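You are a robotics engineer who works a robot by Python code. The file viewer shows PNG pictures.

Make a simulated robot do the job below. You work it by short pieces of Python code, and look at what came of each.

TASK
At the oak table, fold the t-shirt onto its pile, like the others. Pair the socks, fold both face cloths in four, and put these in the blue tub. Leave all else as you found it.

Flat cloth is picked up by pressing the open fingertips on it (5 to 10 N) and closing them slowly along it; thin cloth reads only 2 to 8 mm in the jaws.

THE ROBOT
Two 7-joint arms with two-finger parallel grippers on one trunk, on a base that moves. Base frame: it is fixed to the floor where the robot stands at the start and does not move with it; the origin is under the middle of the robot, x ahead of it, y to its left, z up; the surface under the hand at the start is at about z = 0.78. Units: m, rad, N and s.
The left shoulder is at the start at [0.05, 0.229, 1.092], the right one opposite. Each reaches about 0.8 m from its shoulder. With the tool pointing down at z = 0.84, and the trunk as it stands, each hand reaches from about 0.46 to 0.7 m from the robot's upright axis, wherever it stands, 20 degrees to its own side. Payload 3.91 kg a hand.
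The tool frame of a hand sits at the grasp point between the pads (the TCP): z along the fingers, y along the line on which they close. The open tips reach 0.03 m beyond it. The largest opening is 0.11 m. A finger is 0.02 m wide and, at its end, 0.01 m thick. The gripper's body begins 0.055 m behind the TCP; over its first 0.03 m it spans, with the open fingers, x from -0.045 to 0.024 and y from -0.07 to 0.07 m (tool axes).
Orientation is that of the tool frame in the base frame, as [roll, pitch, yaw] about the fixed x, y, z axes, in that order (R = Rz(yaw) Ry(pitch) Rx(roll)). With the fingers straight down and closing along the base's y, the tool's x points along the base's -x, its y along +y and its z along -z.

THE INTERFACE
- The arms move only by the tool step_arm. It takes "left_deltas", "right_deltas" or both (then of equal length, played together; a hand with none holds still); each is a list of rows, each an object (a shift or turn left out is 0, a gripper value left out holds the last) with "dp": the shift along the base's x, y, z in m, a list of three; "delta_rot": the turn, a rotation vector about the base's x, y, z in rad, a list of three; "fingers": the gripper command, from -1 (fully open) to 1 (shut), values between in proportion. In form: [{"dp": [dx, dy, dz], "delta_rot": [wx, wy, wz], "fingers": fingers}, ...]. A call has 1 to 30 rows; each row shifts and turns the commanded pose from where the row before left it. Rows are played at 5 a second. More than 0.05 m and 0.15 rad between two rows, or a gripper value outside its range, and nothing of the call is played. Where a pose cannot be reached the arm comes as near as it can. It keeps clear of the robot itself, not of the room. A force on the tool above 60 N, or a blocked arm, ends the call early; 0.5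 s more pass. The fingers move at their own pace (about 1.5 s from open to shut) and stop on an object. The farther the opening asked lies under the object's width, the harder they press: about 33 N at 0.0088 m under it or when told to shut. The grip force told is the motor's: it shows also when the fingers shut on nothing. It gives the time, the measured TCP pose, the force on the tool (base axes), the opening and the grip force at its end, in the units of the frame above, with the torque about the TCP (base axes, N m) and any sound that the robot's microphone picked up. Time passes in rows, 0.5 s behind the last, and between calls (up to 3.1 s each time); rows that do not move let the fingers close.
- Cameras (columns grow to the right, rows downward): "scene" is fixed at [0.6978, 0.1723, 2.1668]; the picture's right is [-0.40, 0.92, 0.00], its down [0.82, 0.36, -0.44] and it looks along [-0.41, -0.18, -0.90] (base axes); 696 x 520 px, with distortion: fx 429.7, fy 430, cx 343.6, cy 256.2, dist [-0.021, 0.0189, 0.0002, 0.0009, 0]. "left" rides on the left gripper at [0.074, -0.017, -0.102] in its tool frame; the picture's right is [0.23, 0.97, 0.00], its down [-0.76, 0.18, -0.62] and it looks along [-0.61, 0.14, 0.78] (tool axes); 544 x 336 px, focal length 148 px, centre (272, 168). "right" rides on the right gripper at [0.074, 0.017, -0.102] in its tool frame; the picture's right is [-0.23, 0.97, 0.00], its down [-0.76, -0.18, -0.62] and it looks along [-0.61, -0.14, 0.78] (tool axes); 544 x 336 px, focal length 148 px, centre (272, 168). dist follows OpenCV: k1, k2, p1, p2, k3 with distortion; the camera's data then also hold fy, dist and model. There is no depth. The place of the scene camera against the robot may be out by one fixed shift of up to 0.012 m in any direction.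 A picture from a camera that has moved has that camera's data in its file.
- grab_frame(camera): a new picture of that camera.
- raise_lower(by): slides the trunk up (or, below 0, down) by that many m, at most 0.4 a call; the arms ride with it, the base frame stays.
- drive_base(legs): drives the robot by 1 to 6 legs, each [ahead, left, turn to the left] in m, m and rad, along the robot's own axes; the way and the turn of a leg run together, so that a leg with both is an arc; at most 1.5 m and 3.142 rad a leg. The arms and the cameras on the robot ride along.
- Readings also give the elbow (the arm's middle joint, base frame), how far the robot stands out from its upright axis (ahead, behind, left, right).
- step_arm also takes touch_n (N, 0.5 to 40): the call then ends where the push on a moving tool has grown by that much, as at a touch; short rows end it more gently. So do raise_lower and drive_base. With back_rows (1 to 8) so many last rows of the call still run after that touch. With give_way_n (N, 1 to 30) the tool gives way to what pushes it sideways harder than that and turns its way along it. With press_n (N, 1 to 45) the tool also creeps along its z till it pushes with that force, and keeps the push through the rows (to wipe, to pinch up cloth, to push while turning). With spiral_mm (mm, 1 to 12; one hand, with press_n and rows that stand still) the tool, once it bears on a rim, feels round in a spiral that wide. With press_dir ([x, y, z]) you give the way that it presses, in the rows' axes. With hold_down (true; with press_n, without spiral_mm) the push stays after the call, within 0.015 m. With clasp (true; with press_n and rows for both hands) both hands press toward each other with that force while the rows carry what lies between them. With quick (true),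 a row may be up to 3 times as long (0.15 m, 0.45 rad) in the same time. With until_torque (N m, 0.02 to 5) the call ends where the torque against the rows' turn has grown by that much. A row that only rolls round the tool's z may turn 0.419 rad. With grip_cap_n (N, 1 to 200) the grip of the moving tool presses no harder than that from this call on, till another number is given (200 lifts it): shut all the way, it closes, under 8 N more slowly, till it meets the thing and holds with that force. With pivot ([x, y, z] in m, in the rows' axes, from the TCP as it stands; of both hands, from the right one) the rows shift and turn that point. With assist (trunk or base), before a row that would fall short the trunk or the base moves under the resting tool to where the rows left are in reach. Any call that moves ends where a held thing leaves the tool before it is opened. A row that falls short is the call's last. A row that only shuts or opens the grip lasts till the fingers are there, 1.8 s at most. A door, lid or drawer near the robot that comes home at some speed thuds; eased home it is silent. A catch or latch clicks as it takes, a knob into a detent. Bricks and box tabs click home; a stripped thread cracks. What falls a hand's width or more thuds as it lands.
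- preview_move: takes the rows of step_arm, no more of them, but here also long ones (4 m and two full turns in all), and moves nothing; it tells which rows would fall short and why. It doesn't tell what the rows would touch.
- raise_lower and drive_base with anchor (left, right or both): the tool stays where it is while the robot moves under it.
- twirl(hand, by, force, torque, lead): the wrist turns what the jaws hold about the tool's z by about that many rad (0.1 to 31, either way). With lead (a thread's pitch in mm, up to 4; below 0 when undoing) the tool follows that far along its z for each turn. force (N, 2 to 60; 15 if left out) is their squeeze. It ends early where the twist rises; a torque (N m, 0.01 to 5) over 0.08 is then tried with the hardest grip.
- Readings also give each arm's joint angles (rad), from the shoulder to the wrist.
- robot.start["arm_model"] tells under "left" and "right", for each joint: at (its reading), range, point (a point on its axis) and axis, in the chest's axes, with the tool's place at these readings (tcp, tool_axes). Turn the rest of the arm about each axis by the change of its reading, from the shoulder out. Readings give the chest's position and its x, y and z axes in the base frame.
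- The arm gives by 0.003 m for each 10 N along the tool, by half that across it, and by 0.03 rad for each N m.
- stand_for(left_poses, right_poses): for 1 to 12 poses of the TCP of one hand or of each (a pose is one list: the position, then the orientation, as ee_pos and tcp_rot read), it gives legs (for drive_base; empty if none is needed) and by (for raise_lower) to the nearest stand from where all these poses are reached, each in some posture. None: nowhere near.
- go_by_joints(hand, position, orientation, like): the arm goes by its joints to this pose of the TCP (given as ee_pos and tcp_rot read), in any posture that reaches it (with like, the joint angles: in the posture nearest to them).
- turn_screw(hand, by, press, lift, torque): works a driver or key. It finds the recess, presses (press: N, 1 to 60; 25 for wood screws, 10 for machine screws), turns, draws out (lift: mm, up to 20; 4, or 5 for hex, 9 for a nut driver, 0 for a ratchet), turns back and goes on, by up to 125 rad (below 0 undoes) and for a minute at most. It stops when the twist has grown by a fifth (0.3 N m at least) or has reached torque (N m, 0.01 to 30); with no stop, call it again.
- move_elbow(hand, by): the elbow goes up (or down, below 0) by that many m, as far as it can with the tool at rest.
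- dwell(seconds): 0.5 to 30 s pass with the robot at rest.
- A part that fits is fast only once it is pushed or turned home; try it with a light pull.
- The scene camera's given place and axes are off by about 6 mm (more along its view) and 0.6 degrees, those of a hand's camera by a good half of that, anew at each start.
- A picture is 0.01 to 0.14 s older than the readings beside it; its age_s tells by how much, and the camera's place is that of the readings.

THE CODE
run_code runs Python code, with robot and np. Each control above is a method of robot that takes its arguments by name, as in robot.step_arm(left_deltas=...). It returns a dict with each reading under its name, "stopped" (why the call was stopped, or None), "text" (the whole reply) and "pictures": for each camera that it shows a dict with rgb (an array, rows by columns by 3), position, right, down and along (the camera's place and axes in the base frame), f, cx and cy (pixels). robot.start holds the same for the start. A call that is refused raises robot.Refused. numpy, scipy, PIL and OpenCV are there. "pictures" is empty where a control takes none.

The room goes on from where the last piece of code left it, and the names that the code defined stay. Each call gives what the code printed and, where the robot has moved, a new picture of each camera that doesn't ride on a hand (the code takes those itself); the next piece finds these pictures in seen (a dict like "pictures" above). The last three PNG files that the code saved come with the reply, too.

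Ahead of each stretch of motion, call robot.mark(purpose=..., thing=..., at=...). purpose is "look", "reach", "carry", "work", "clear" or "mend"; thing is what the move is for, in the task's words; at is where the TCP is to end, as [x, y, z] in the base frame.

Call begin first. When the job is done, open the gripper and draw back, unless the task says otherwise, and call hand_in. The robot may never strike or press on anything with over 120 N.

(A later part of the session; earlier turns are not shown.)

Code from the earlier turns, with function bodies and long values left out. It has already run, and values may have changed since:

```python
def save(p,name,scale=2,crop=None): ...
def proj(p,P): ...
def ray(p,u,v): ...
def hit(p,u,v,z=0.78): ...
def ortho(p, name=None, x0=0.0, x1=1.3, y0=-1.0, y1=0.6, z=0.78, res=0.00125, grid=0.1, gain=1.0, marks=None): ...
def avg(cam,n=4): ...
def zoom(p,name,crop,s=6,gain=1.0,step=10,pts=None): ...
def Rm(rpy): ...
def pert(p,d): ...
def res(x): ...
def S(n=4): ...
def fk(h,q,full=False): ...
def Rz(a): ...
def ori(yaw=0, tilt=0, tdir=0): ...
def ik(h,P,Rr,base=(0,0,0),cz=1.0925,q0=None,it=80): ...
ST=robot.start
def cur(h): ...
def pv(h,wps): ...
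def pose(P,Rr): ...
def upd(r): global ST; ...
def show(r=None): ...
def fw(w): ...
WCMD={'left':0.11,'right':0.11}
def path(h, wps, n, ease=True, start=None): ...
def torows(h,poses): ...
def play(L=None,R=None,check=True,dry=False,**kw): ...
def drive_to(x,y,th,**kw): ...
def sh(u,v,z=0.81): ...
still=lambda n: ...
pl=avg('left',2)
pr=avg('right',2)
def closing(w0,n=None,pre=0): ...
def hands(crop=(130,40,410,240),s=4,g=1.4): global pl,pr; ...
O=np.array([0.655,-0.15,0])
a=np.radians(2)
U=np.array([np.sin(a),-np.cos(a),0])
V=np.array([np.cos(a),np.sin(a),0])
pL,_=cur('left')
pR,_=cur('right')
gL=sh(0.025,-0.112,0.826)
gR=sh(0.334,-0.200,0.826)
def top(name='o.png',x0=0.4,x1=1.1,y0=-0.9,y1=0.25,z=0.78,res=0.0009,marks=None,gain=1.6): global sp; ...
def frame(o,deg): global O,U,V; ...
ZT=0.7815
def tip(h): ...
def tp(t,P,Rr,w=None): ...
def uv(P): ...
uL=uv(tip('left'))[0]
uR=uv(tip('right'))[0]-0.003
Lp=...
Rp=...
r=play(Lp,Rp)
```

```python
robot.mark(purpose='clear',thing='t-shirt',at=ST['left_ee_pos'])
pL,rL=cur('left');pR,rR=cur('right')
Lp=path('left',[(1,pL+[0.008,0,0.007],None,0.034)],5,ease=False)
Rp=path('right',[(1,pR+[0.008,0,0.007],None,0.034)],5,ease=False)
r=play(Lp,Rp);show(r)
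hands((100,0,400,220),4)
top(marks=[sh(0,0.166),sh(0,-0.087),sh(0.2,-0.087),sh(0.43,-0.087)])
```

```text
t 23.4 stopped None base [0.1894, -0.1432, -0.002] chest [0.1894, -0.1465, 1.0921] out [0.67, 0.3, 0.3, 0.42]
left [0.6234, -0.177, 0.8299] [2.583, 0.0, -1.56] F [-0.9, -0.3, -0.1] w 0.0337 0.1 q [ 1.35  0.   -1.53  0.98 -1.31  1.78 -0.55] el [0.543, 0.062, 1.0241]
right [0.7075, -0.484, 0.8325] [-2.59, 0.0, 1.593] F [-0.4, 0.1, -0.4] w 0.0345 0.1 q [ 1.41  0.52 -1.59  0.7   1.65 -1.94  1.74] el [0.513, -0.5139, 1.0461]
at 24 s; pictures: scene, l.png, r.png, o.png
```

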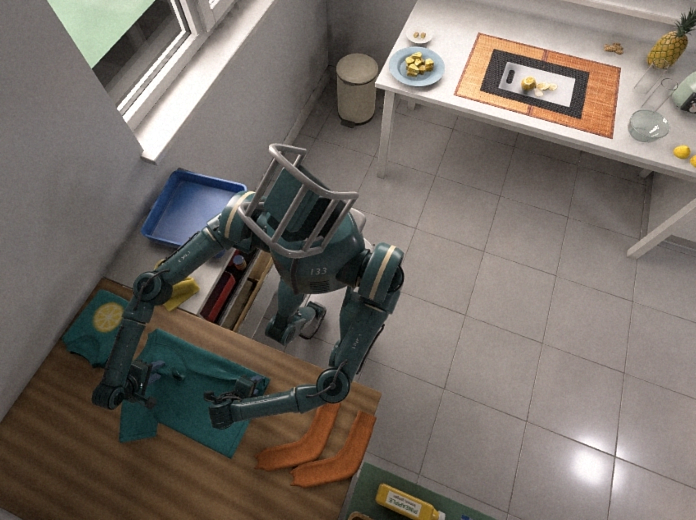

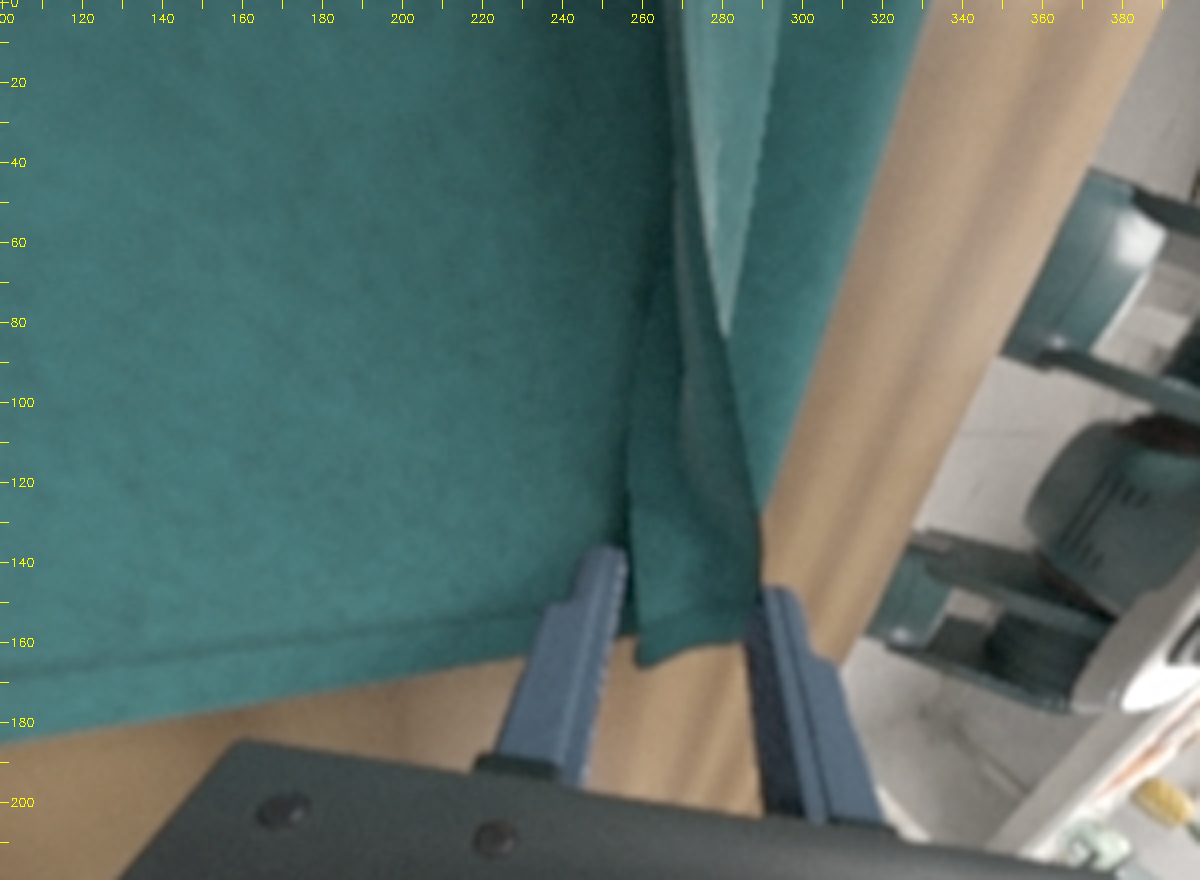

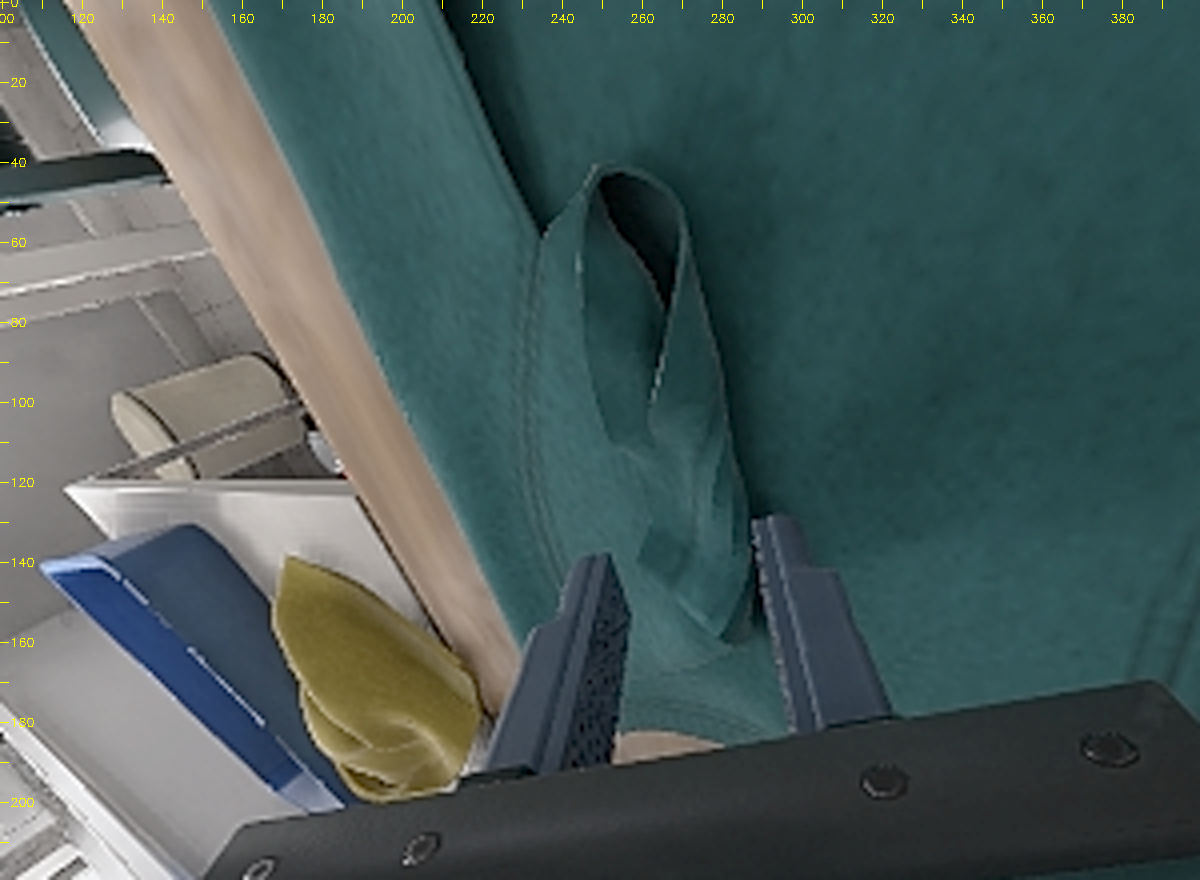

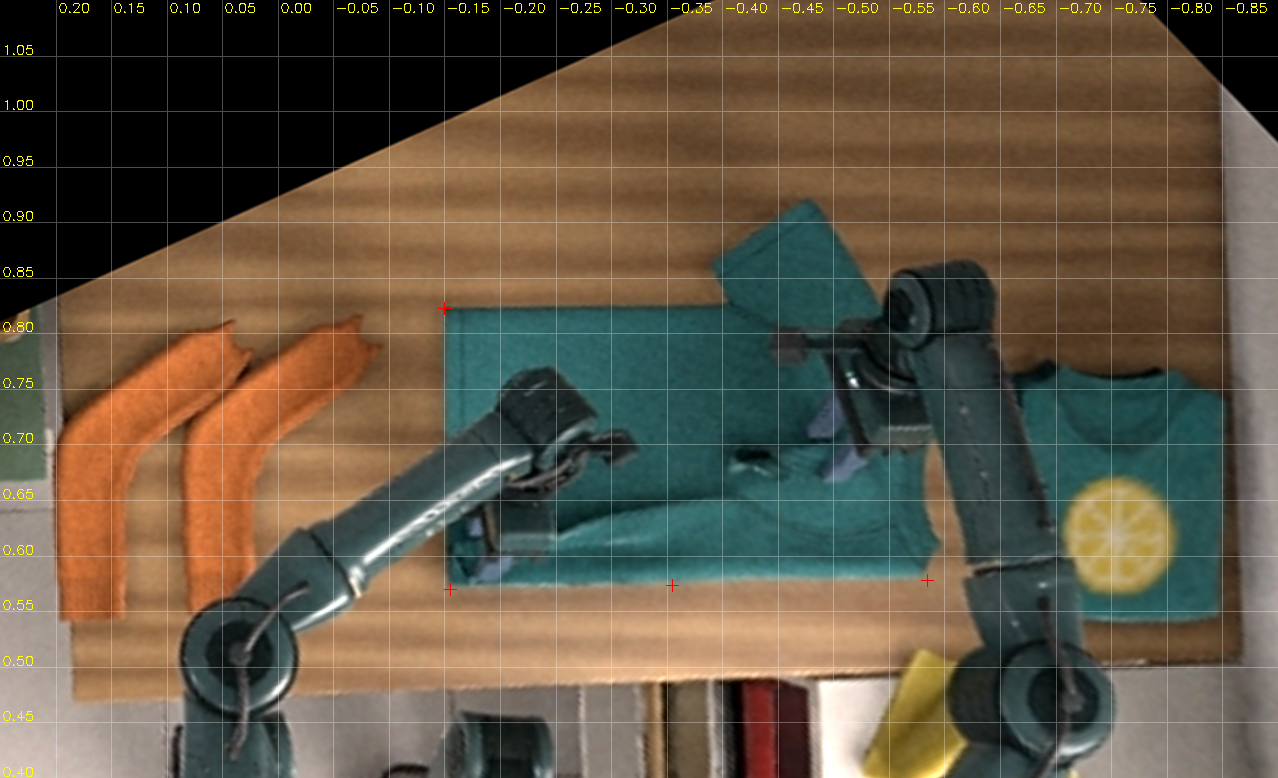

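```python
ortho(pr,'a.png',x0=0.54,x1=0.78,y0=-0.62,y1=-0.3,z=0.792,res=0.0003,gain=1.8,grid=0.02)
ortho(pl,'b.png',x0=0.52,x1=0.72,y0=-0.36,y1=-0.1,z=0.792,res=0.0003,gain=1.8,grid=0.02)
def fing(h,side):
    p,r=cur(h);w=ST[h+'_grip_width'];y=r[:,1]*np.sign(r[:,1]@np.array(side,float))
    return p+0.03*r[:,2]+y*(w/2)
print(fing('left',[-1,0,0]),fing('right',[-1,0,0]))
```

```text
[ 0.59321313 -0.17732592  0.81339033] [ 0.6770945  -0.48467522  0.81598904]
at 24 s; pictures: a.png, b.png
```

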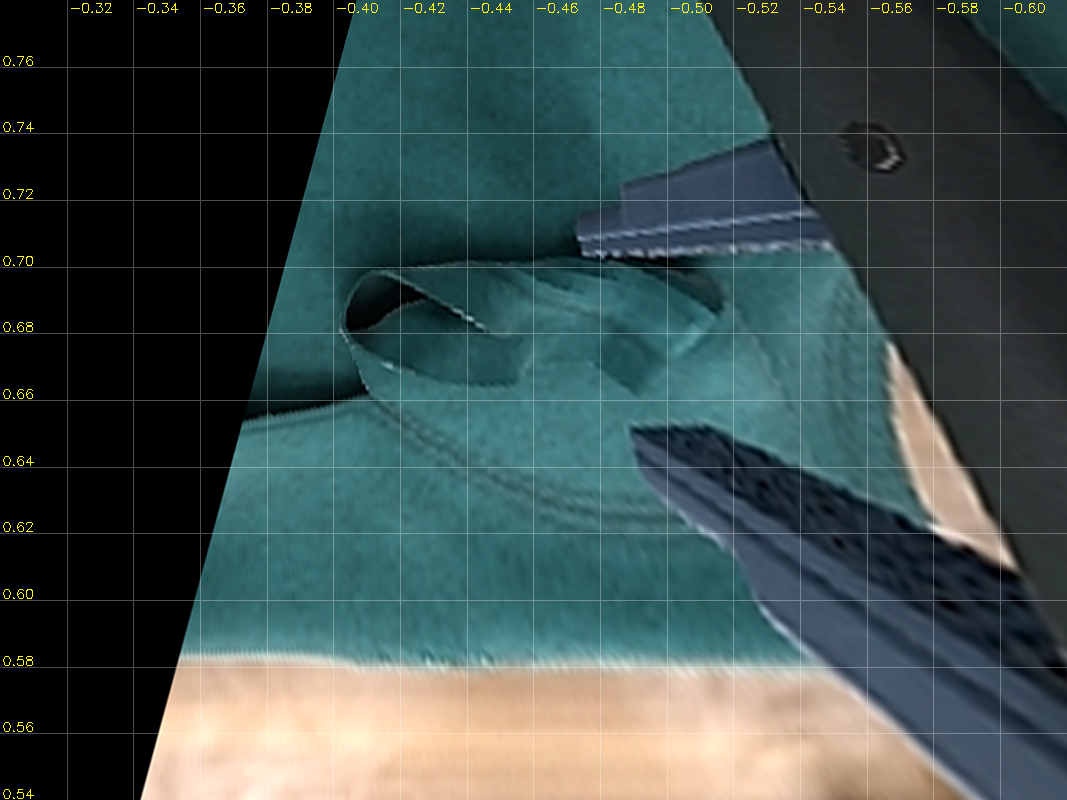

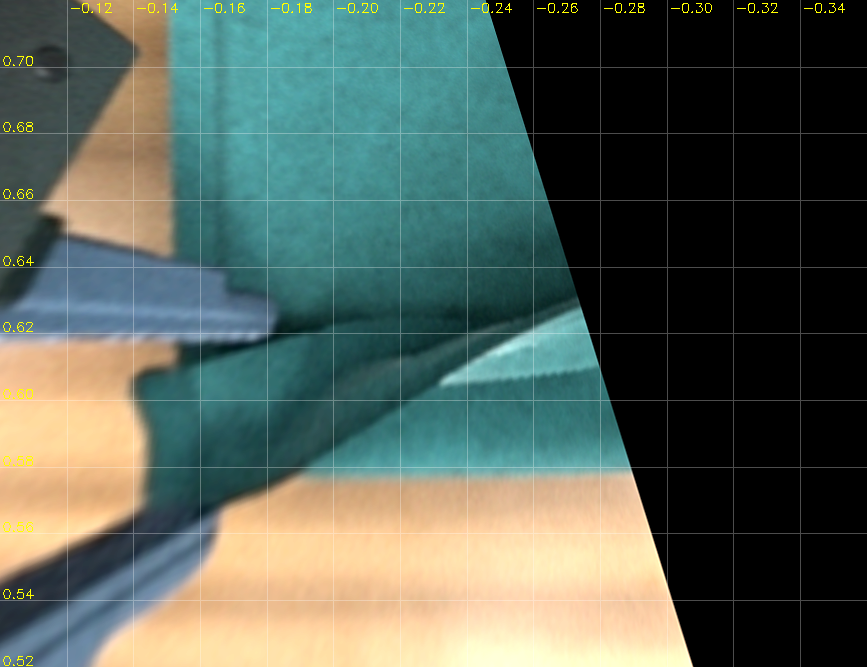

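```python
def fp(t,E,Rr,w,side):
    # pose that puts the inner tip edge of the finger on 'side' at E
    y=Rr[:,1]*np.sign(Rr[:,1]@np.array(side,float))
    return (t,np.array(E)-0.03*Rr[:,2]-y*w/2,Rr,w)
N=[-1,0,0];w=0.034
Lp=path('left',[fp(0.18,[0.592,-0.176,0.803],ori(91,20,181),w,N),fp(0.38,[0.608,-0.176,0.796],ori(91,4,181),w,N),fp(0.55,[0.632,-0.175,0.7905],ori(91,10,1),w,N),fp(0.78,[0.675,-0.174,0.789],ori(91,18,1),w,N),fp(1,[0.70,-0.174,0.835],ori(91,12,1),w,N)],20)
Rp=path('right',[fp(0.18,[0.664,-0.480,0.806],ori(-89,18,181),w,N),fp(0.38,[0.664,-0.476,0.7925],ori(-89,4,1),w,N),fp(0.55,[0.695,-0.475,0.7915],ori(-89,16,1),w,N),fp(0.78,[0.742,-0.474,0.791],ori(-89,18,1),w,N),fp(1,[0.765,-0.474,0.835],ori(-89,14,1),w,N)],20)
robot.mark(purpose='work',thing='t-shirt',at=[float(v) for v in Rp[-1][0]])
r=play(Lp,Rp);show(r)
hands((0,0,544,260),2.4)
top(marks=[sh(0,0.166),sh(0,-0.087),sh(0.2,-0.087),sh(0.43,-0.087)])
```

```text
t 28.1 stopped None base [0.1894, -0.1432, -0.002] chest [0.1895, -0.1465, 1.0918] out [0.63, 0.3, 0.31, 0.51]
left [0.7106, -0.1739, 0.8678] [-2.929, -0.004, -1.557] F [-0.1, 0.4, 0.0] w 0.0337 0.1 q [ 1.53  0.13 -1.63  1.35 -1.8   1.42 -0.31] el [0.5501, 0.1011, 1.077]
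right [0.7743, -0.4737, 0.8681] [2.895, -0.002, 1.585] F [0.3, -0.1, -0.1] w 0.0345 0.0 q [ 1.43  0.86 -1.48  1.35  1.37 -1.32  2.06] el [0.4538, -0.598, 1.0629]
at 28 s; pictures: scene, l.png, r.png, o.png
```

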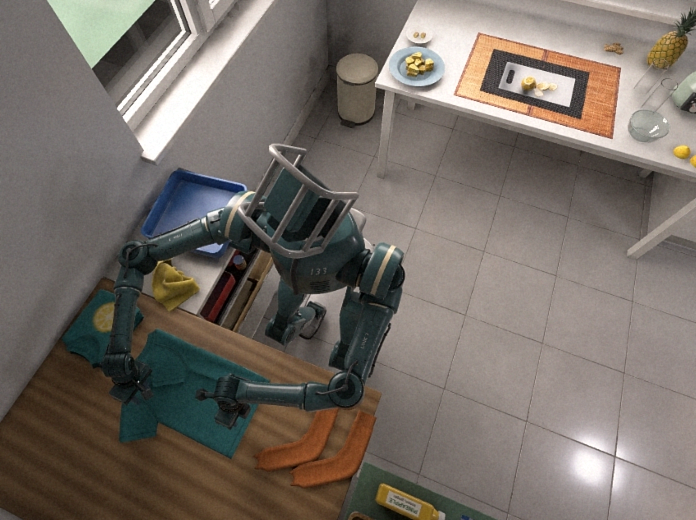

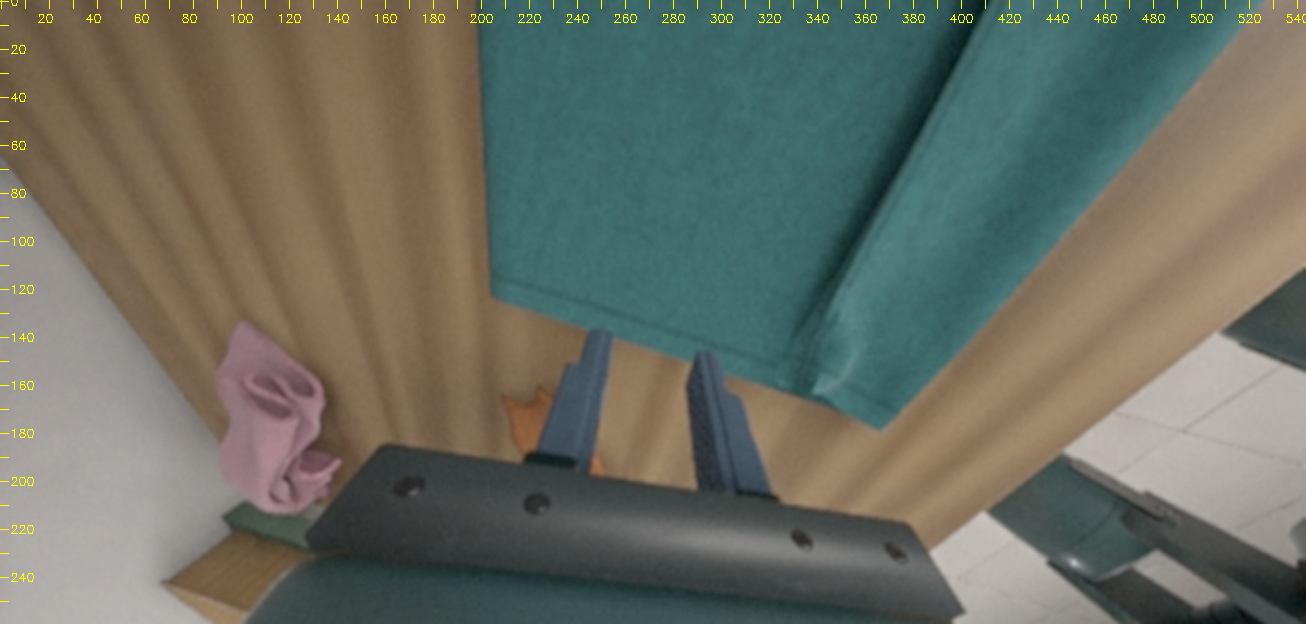

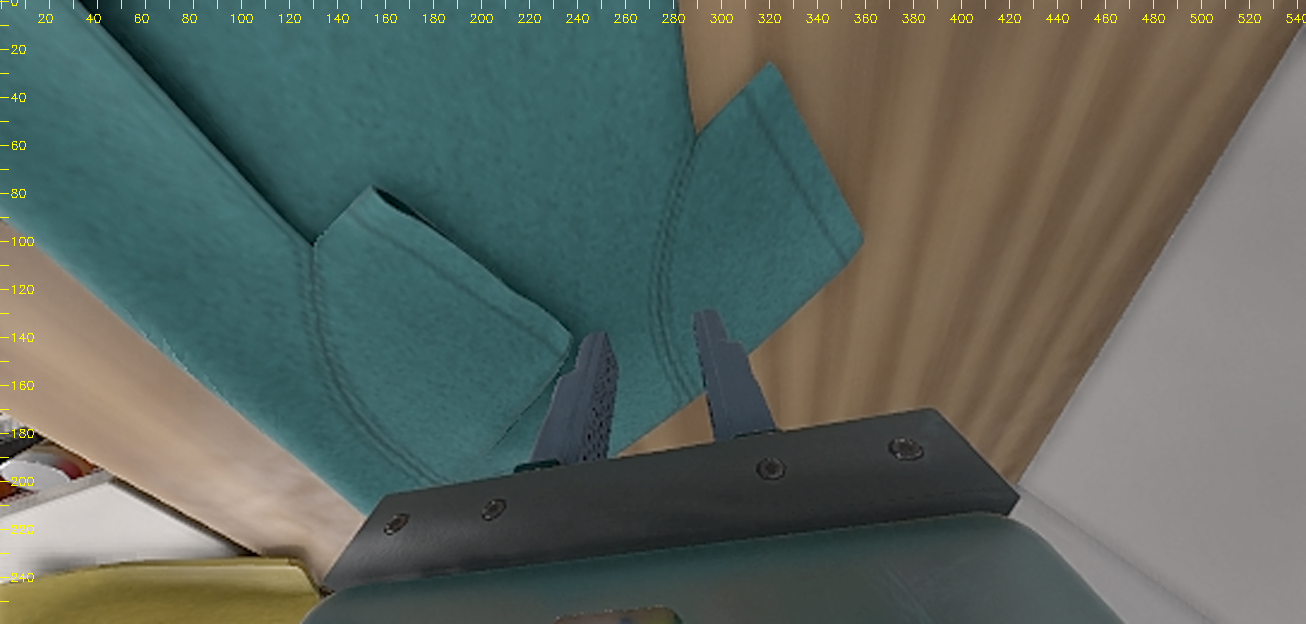

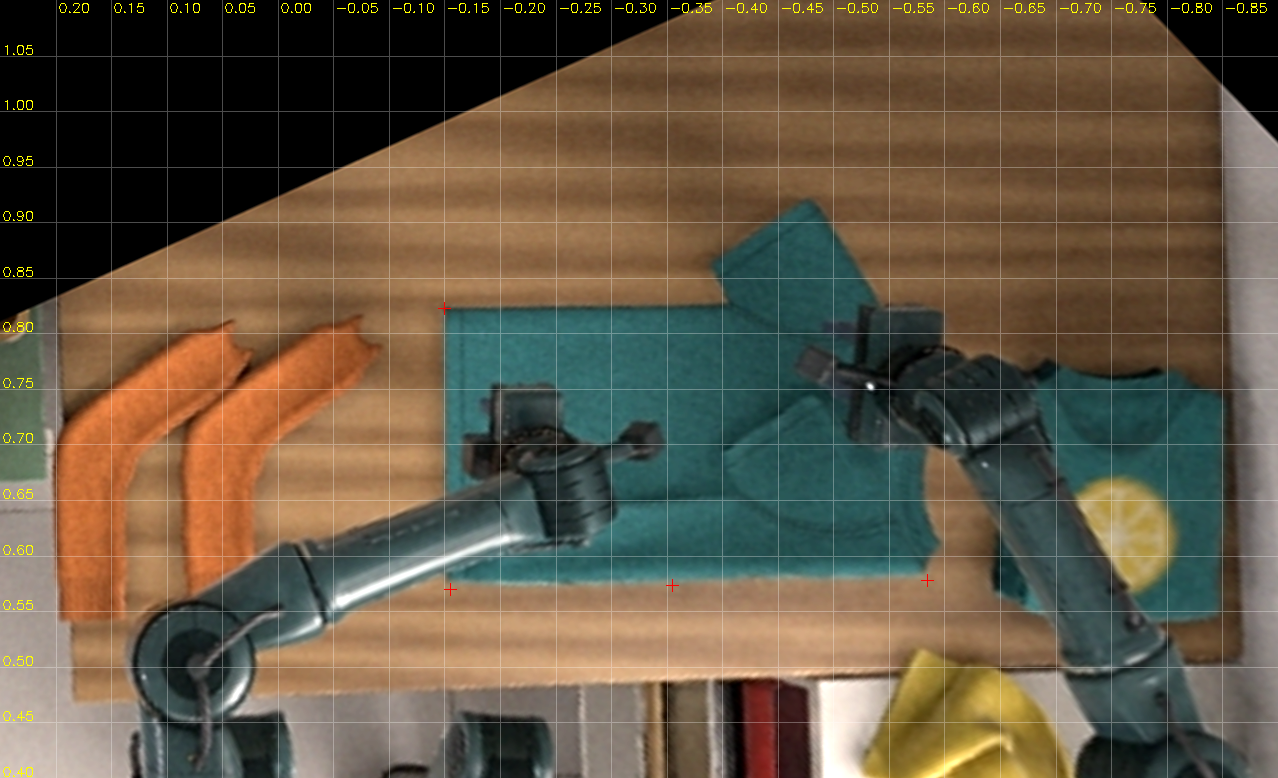

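```python
PL=np.array([0.789,-0.175,0.818]);PR=np.array([0.879,-0.473,0.818])
robot.mark(purpose='reach',thing='t-shirt',at=[float(v) for v in PR])
r=drive_to(0.272,-0.148,0.0);show(r)
Lp=path('left',[(0.6,PL+[0,0,0.02],ori(91),0.04),(1,PL,ori(91),0.04)],6)
Rp=path('right',[(0.6,PR+[0,0,0.02],ori(-89),0.04),(1,PR,ori(-89),0.04)],6)
r=play(Lp,Rp);show(r)
hands((170,60,370,220),5)
```

```text
t 29.4 stopped None base [0.2697, -0.1495, -0.001] chest [0.2709, -0.1511, 1.0919] out [0.63, 0.3, 0.31, 0.51]
left [0.7919, -0.1769, 0.8679] [-2.929, -0.004, -1.553] F [0.3, 0.4, 0.0] w 0.0337 0.1 q [ 1.53  0.13 -1.63  1.35 -1.8   1.42 -0.31] el [0.6298, 0.098, 1.077]
right [0.8566, -0.4763, 0.8677] [2.896, -0.002, 1.588] F [0.0, -0.3, 0.1] w 0.0345 0.0 q [ 1.43  0.86 -1.48  1.35  1.37 -1.32  2.06] el [0.5359, -0.6008, 1.0632]
t 31.0 stopped None base [0.2701, -0.1496, -0.001] chest [0.271, -0.1511, 1.0919] out [0.66, 0.3, 0.3, 0.44]
left [0.7892, -0.1744, 0.8182] [-3.14, 0.0, -1.553] F [-0.2, 0.2, 0.1] w 0.0388 0.1 q [ 1.43  0.06 -1.62  1.12 -1.68  1.45 -0.48] el [0.628, 0.077, 1.046]
right [0.8789, -0.4731, 0.8182] [3.141, 0.0, 1.586] F [-0.2, -0.1, -0.1] w 0.0394 0.1 q [ 1.39  0.58 -1.49  0.85  1.47 -1.46  1.83] el [0.587, -0.5331, 1.0439]
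at 31 s; pictures: scene, l.png, r.png
```

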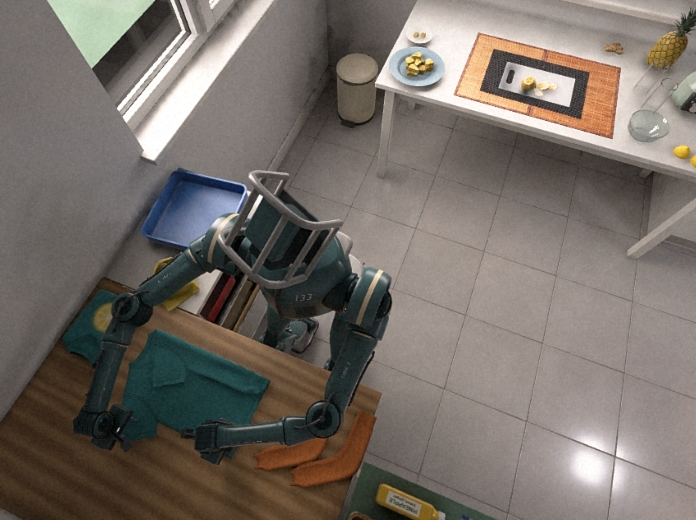

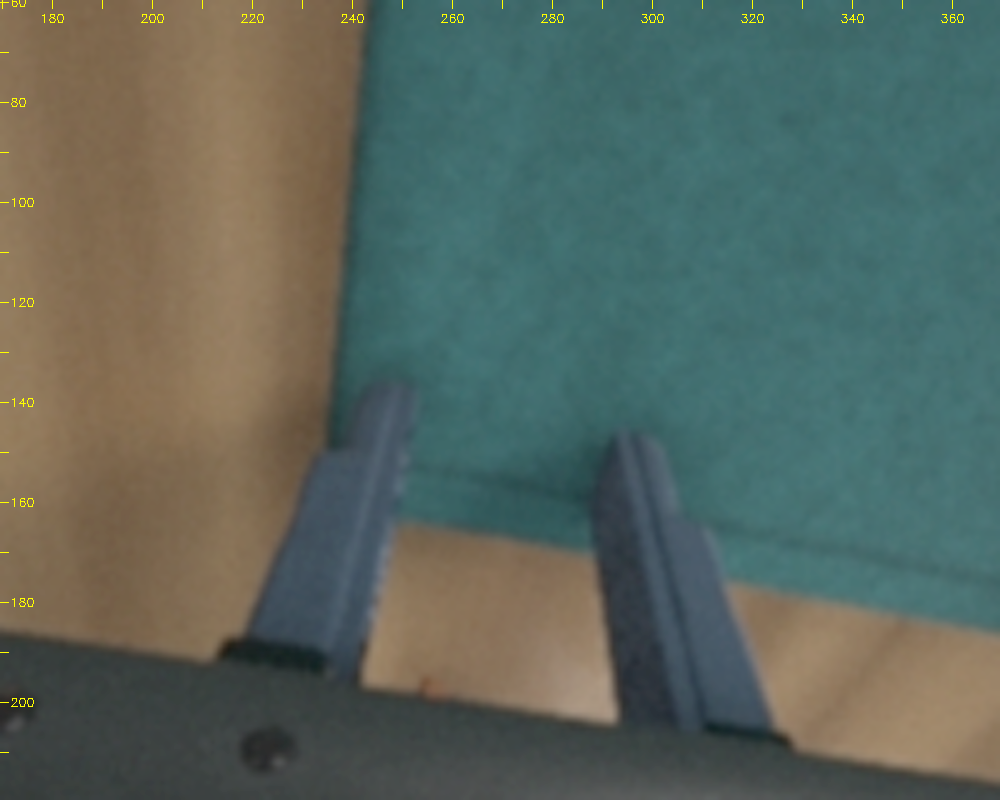

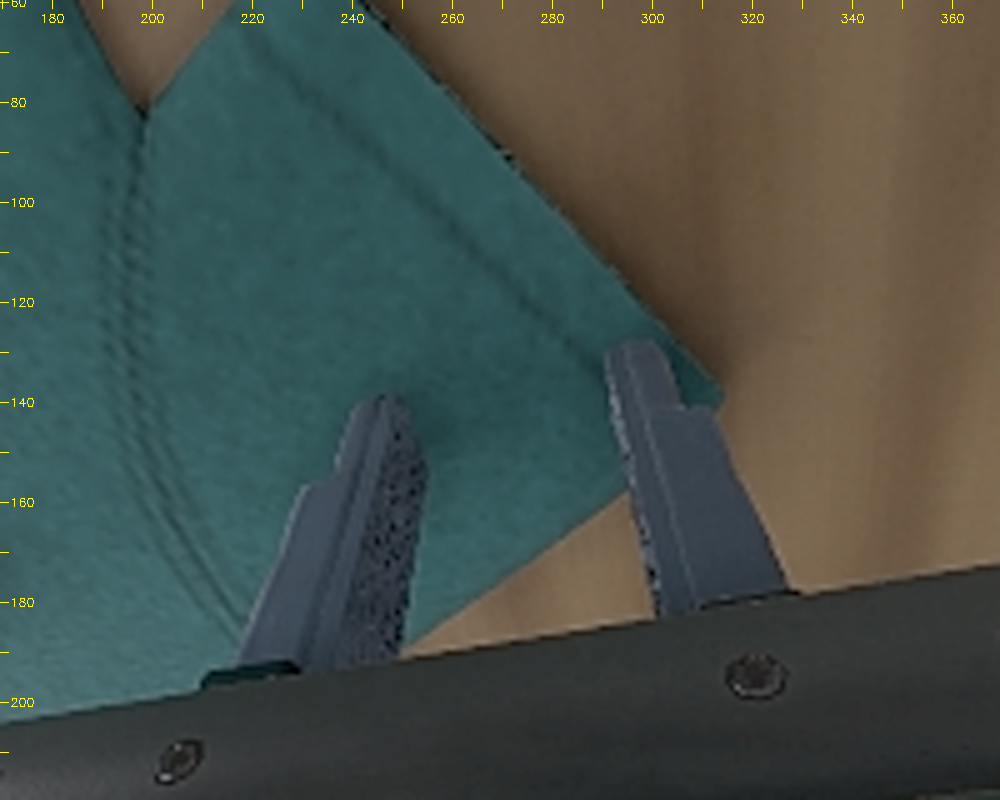

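```python
def pinch(hs,shift=None,w0=0.04,f=7,pre=5):
    a={}
    for h in hs:
        rows=closing(w0 if not isinstance(w0,dict) else w0[h],n=max(4,int(round((w0 if not isinstance(w0,dict) else max(w0.values()))/0.0065))),pre=pre);n=len(rows)-pre-1
        if shift is not None:
            s_=np.array(shift[h] if isinstance(shift,dict) else shift,float)
            for row in rows[pre:pre+n]: row['dp']=[float(v) for v in s_/n]
        a[h+'_deltas']=rows
    r=upd(robot.step_arm(**a,press_n=f))
    for h in hs: WCMD[h]=0
    if r['stopped']: print('STOPPED',r['stopped'])
    return r
robot.mark(purpose='work',thing='t-shirt',at=[0.861,-0.473,0.813])
r=pinch(['left','right'],shift=[-0.018,0,0]);show(r)
hands()
top(marks=[sh(0,-0.087),sh(0.2,-0.087),sh(0.43,-0.087)])
print(uv(tip('left')),uv(tip('right')))
```

```text
t 33.6 stopped None base [0.2702, -0.1496, -0.001] chest [0.2704, -0.1508, 1.0919] out [0.65, 0.3, 0.3, 0.46]
left [0.7723, -0.1752, 0.8128] [-3.138, -0.002, -1.553] F [1.9, 0.1, 7.3] w 0.0037 32.0 q [ 1.42  0.09 -1.64  1.21 -1.69  1.44 -0.42] el [0.6278, 0.085, 1.043]
right [0.8617, -0.4722, 0.8131] [3.131, -0.001, 1.588] F [1.8, 0.1, 6.4] w 0.0036 33.3 q [ 1.36  0.65 -1.48  1.    1.45 -1.44  1.89] el [0.5731, -0.5531, 1.04]
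(np.float64(0.0245), np.float64(0.115), np.float64(0.7828)) (np.float64(0.323), np.float64(0.1989), np.float64(0.7831))
at 34 s; pictures: scene, l.png, r.png, o.png
```

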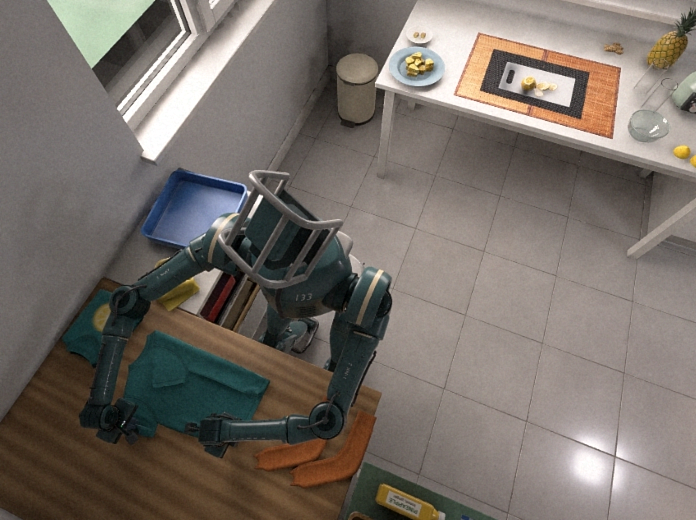

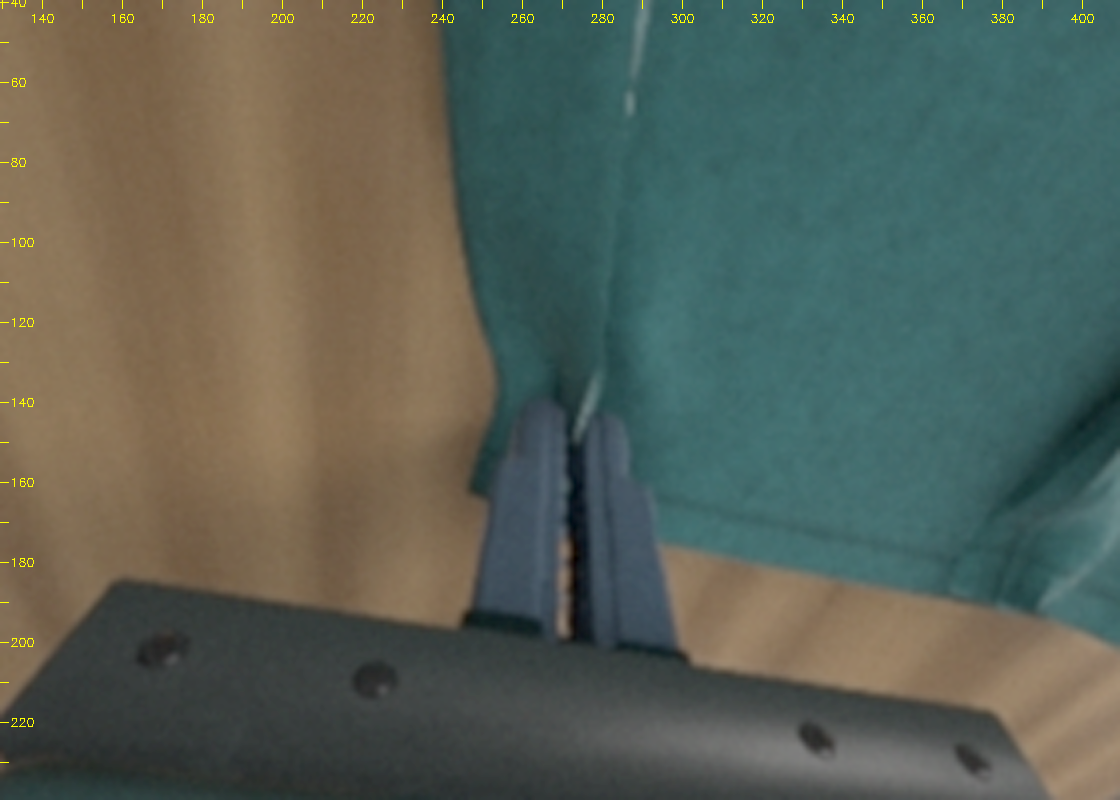

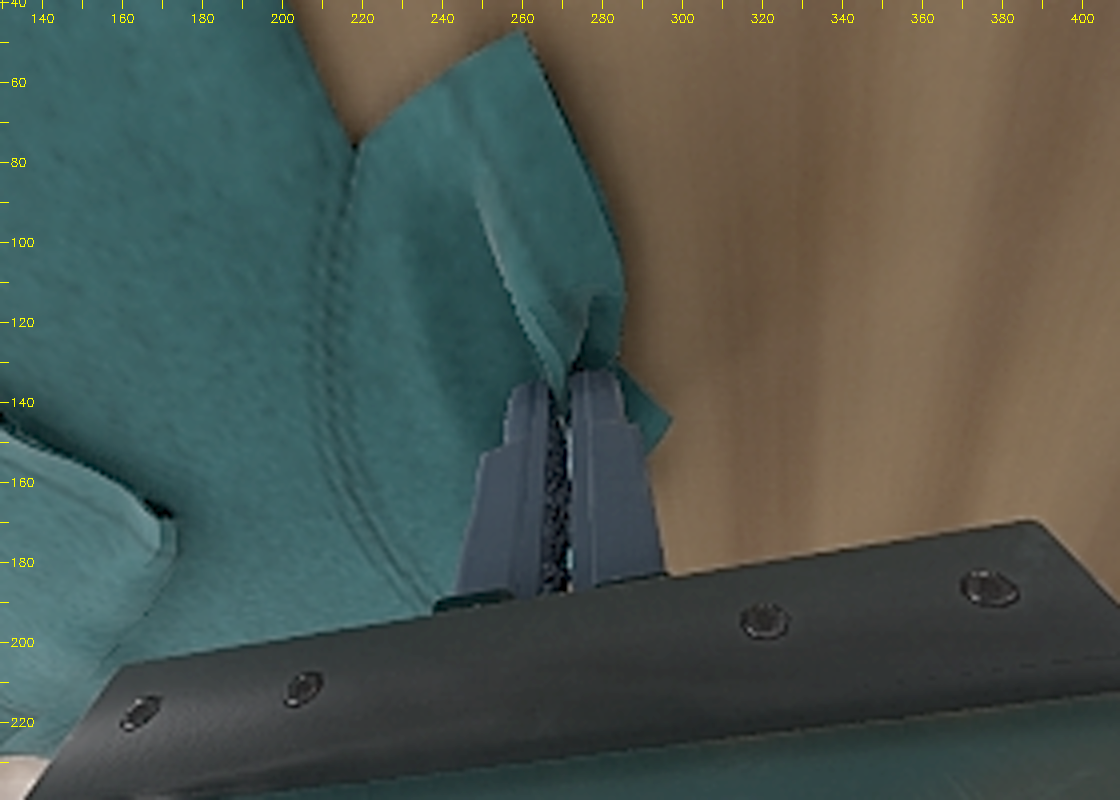

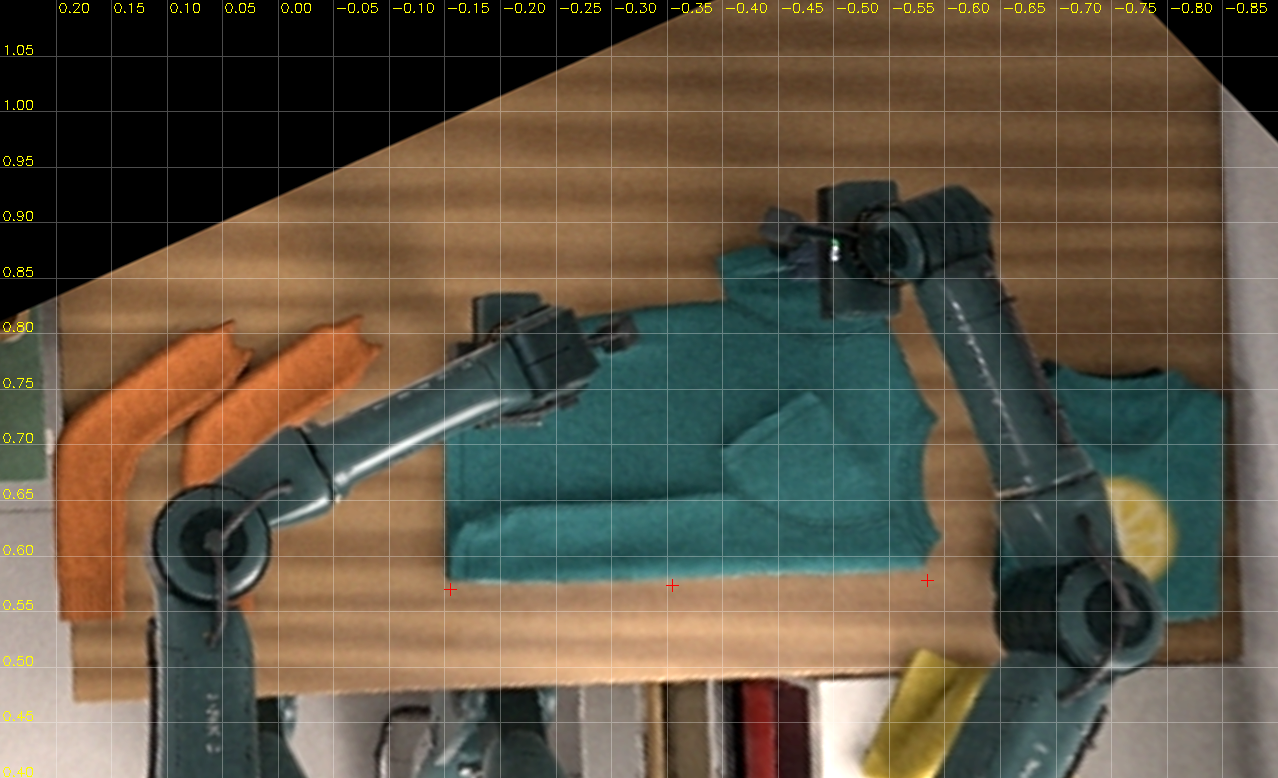

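```python
frame((0.660,-0.153),1.4)
uL=uv(tip('left'))[0];uR=uv(tip('right'))[0]
Lp=path('left',[tp(0.25,sh(uL,0.110,ZT+0.020),ori(91,5,1)),tp(0.5,sh(uL,0.097,ZT+0.029),ori(91,14,1)),tp(0.75,sh(uL,0.080,ZT+0.027),ori(91,24,1)),tp(1,sh(uL,0.065,ZT+0.016),ori(91,32,1))],16)
Rp=path('right',[tp(0.25,sh(uR,0.160,ZT+0.058),ori(-89,5,1)),tp(0.5,sh(uR,0.097,ZT+0.086),ori(-89,14,1)),tp(0.75,sh(uR,0.038,ZT+0.064),ori(-89,24,1)),tp(1,sh(uR,-0.007,ZT+0.024),ori(-89,32,1))],16)
robot.mark(purpose='work',thing='t-shirt',at=[float(v) for v in Rp[-1][0]])
r=play(Lp,Rp);show(r)
hands((0,0,544,260),2.4)
top(marks=[sh(0,0.087),sh(0.2,0.087),sh(0.43,0.087)])
```

```text
t 37.4 stopped None base [0.2701, -0.1496, -0.001] chest [0.2708, -0.1509, 1.0924] out [0.46, 0.3, 0.32, 0.6]
left [0.7083, -0.176, 0.8191] [-2.585, 0.0, -1.554] F [0.6, 0.6, 0.3] w 0.0037 31.7 q [ 1.48  0.17 -1.84  1.85 -2.3   1.44  0.26] el [0.6279, 0.112, 1.057]
right [0.6434, -0.4774, 0.8265] [2.592, 0.0, 1.592] F [0.7, -0.3, 0.2] w 0.0036 33.4 q [ 1.14  1.53 -1.57  2.37  0.74 -0.97  2.66] el [0.349, -0.689, 1.0789]
at 37 s; pictures: scene, l.png, r.png, o.png
```

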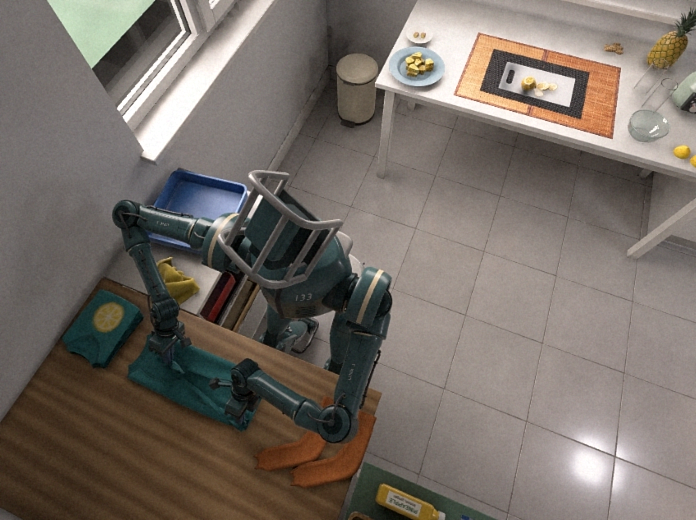

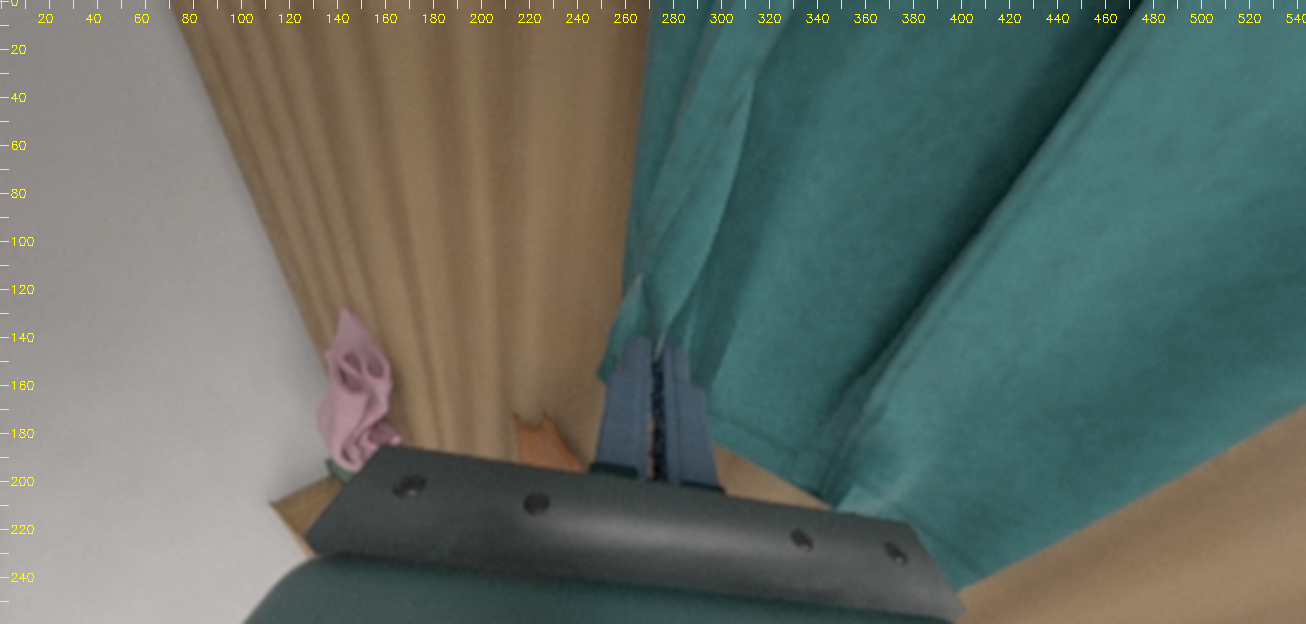

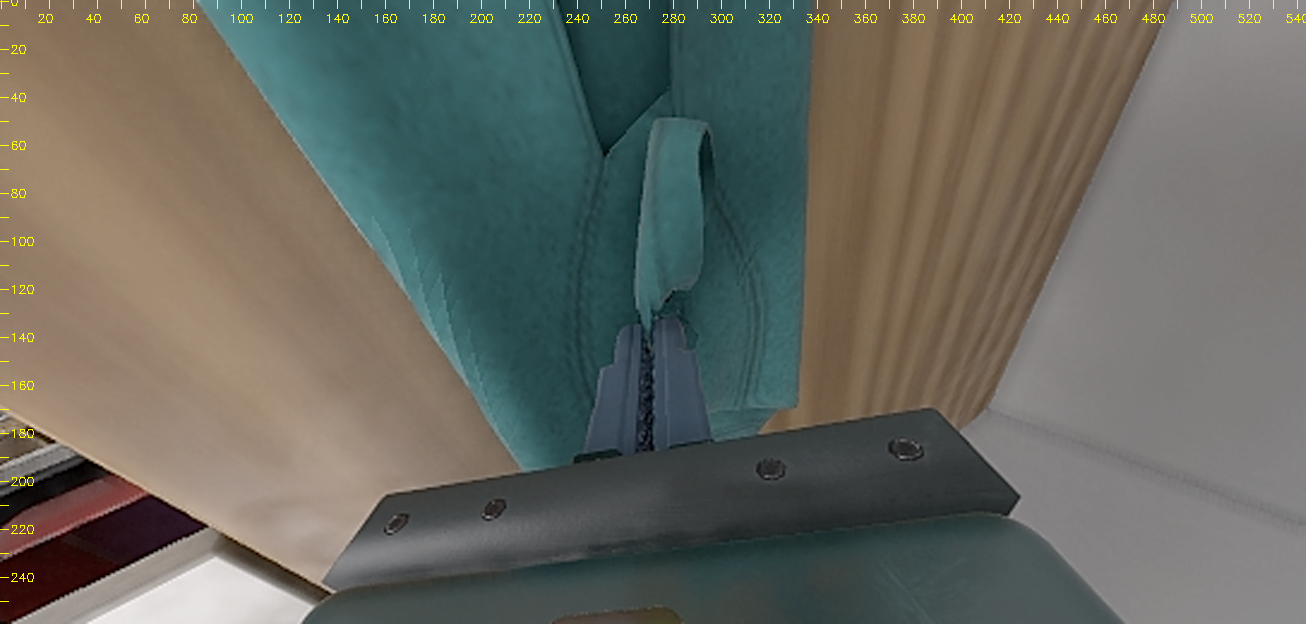

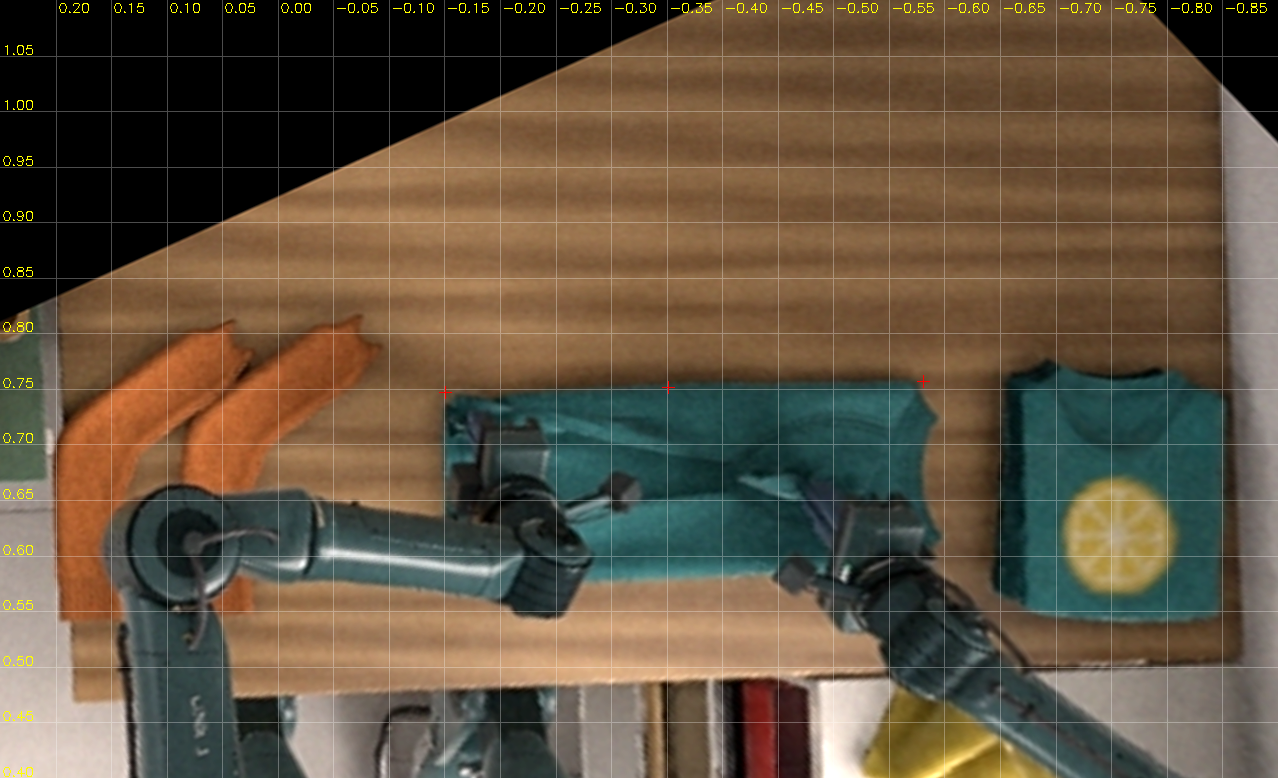

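```python
pL,rL=cur('left');pR,rR=cur('right')
F=[1,0,0];w=0.034
Lp=path('left',[(0.2,pL+[-0.008,0,0.007],None,w),fp(0.35,[0.732,-0.175,0.803],ori(91,20,1),w,F),fp(0.5,[0.716,-0.175,0.796],ori(91,4,1),w,F),fp(0.66,[0.694,-0.175,0.7900],ori(91,14,181),w,F),fp(0.83,[0.662,-0.175,0.7885],ori(91,24,181),w,F),fp(1,[0.65,-0.175,0.84],ori(91,16,181),w,F)],26,ease=False)
Rp=path('right',[(0.2,pR+[-0.008,0,0.007],None,w),fp(0.35,[0.680,-0.474,0.811],ori(-89,18,1),w,F),fp(0.5,[0.680,-0.470,0.7965],ori(-89,4,181),w,F),fp(0.66,[0.649,-0.470,0.7960],ori(-89,18,181),w,F),fp(0.83,[0.604,-0.470,0.7965],ori(-89,20,181),w,F),fp(1,[0.59,-0.472,0.845],ori(-89,14,181),w,F)],26,ease=False)
robot.mark(purpose='work',thing='t-shirt',at=[float(v) for v in Rp[-1][0]])
r=play(Lp,Rp);show(r)
hands((0,0,544,260),2.4)
top(marks=[sh(0,0.087),sh(0.2,0.087),sh(0.43,0.087)])
```

```text
t 43.2 stopped None base [0.2701, -0.1496, -0.001] chest [0.2707, -0.1509, 1.0919] out [0.47, 0.3, 0.32, 0.59]
left [0.6421, -0.1756, 0.8735] [2.859, -0.002, -1.552] F [-0.6, -0.2, -0.1] w 0.033 0.0 q [ 1.44  0.2  -1.53  1.61 -1.42  1.63 -0.13] el [0.6269, 0.1191, 1.053]
right [0.5815, -0.4726, 0.878] [-2.901, 0.007, 1.585] F [0.1, 0.1, 0.1] w 0.0325 0.0 q [ 1.34  1.34 -1.42  2.17  1.66 -1.71  2.39] el [0.4089, -0.6771, 1.0741]
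at 43 s; pictures: scene, l.png, r.png, o.png
```

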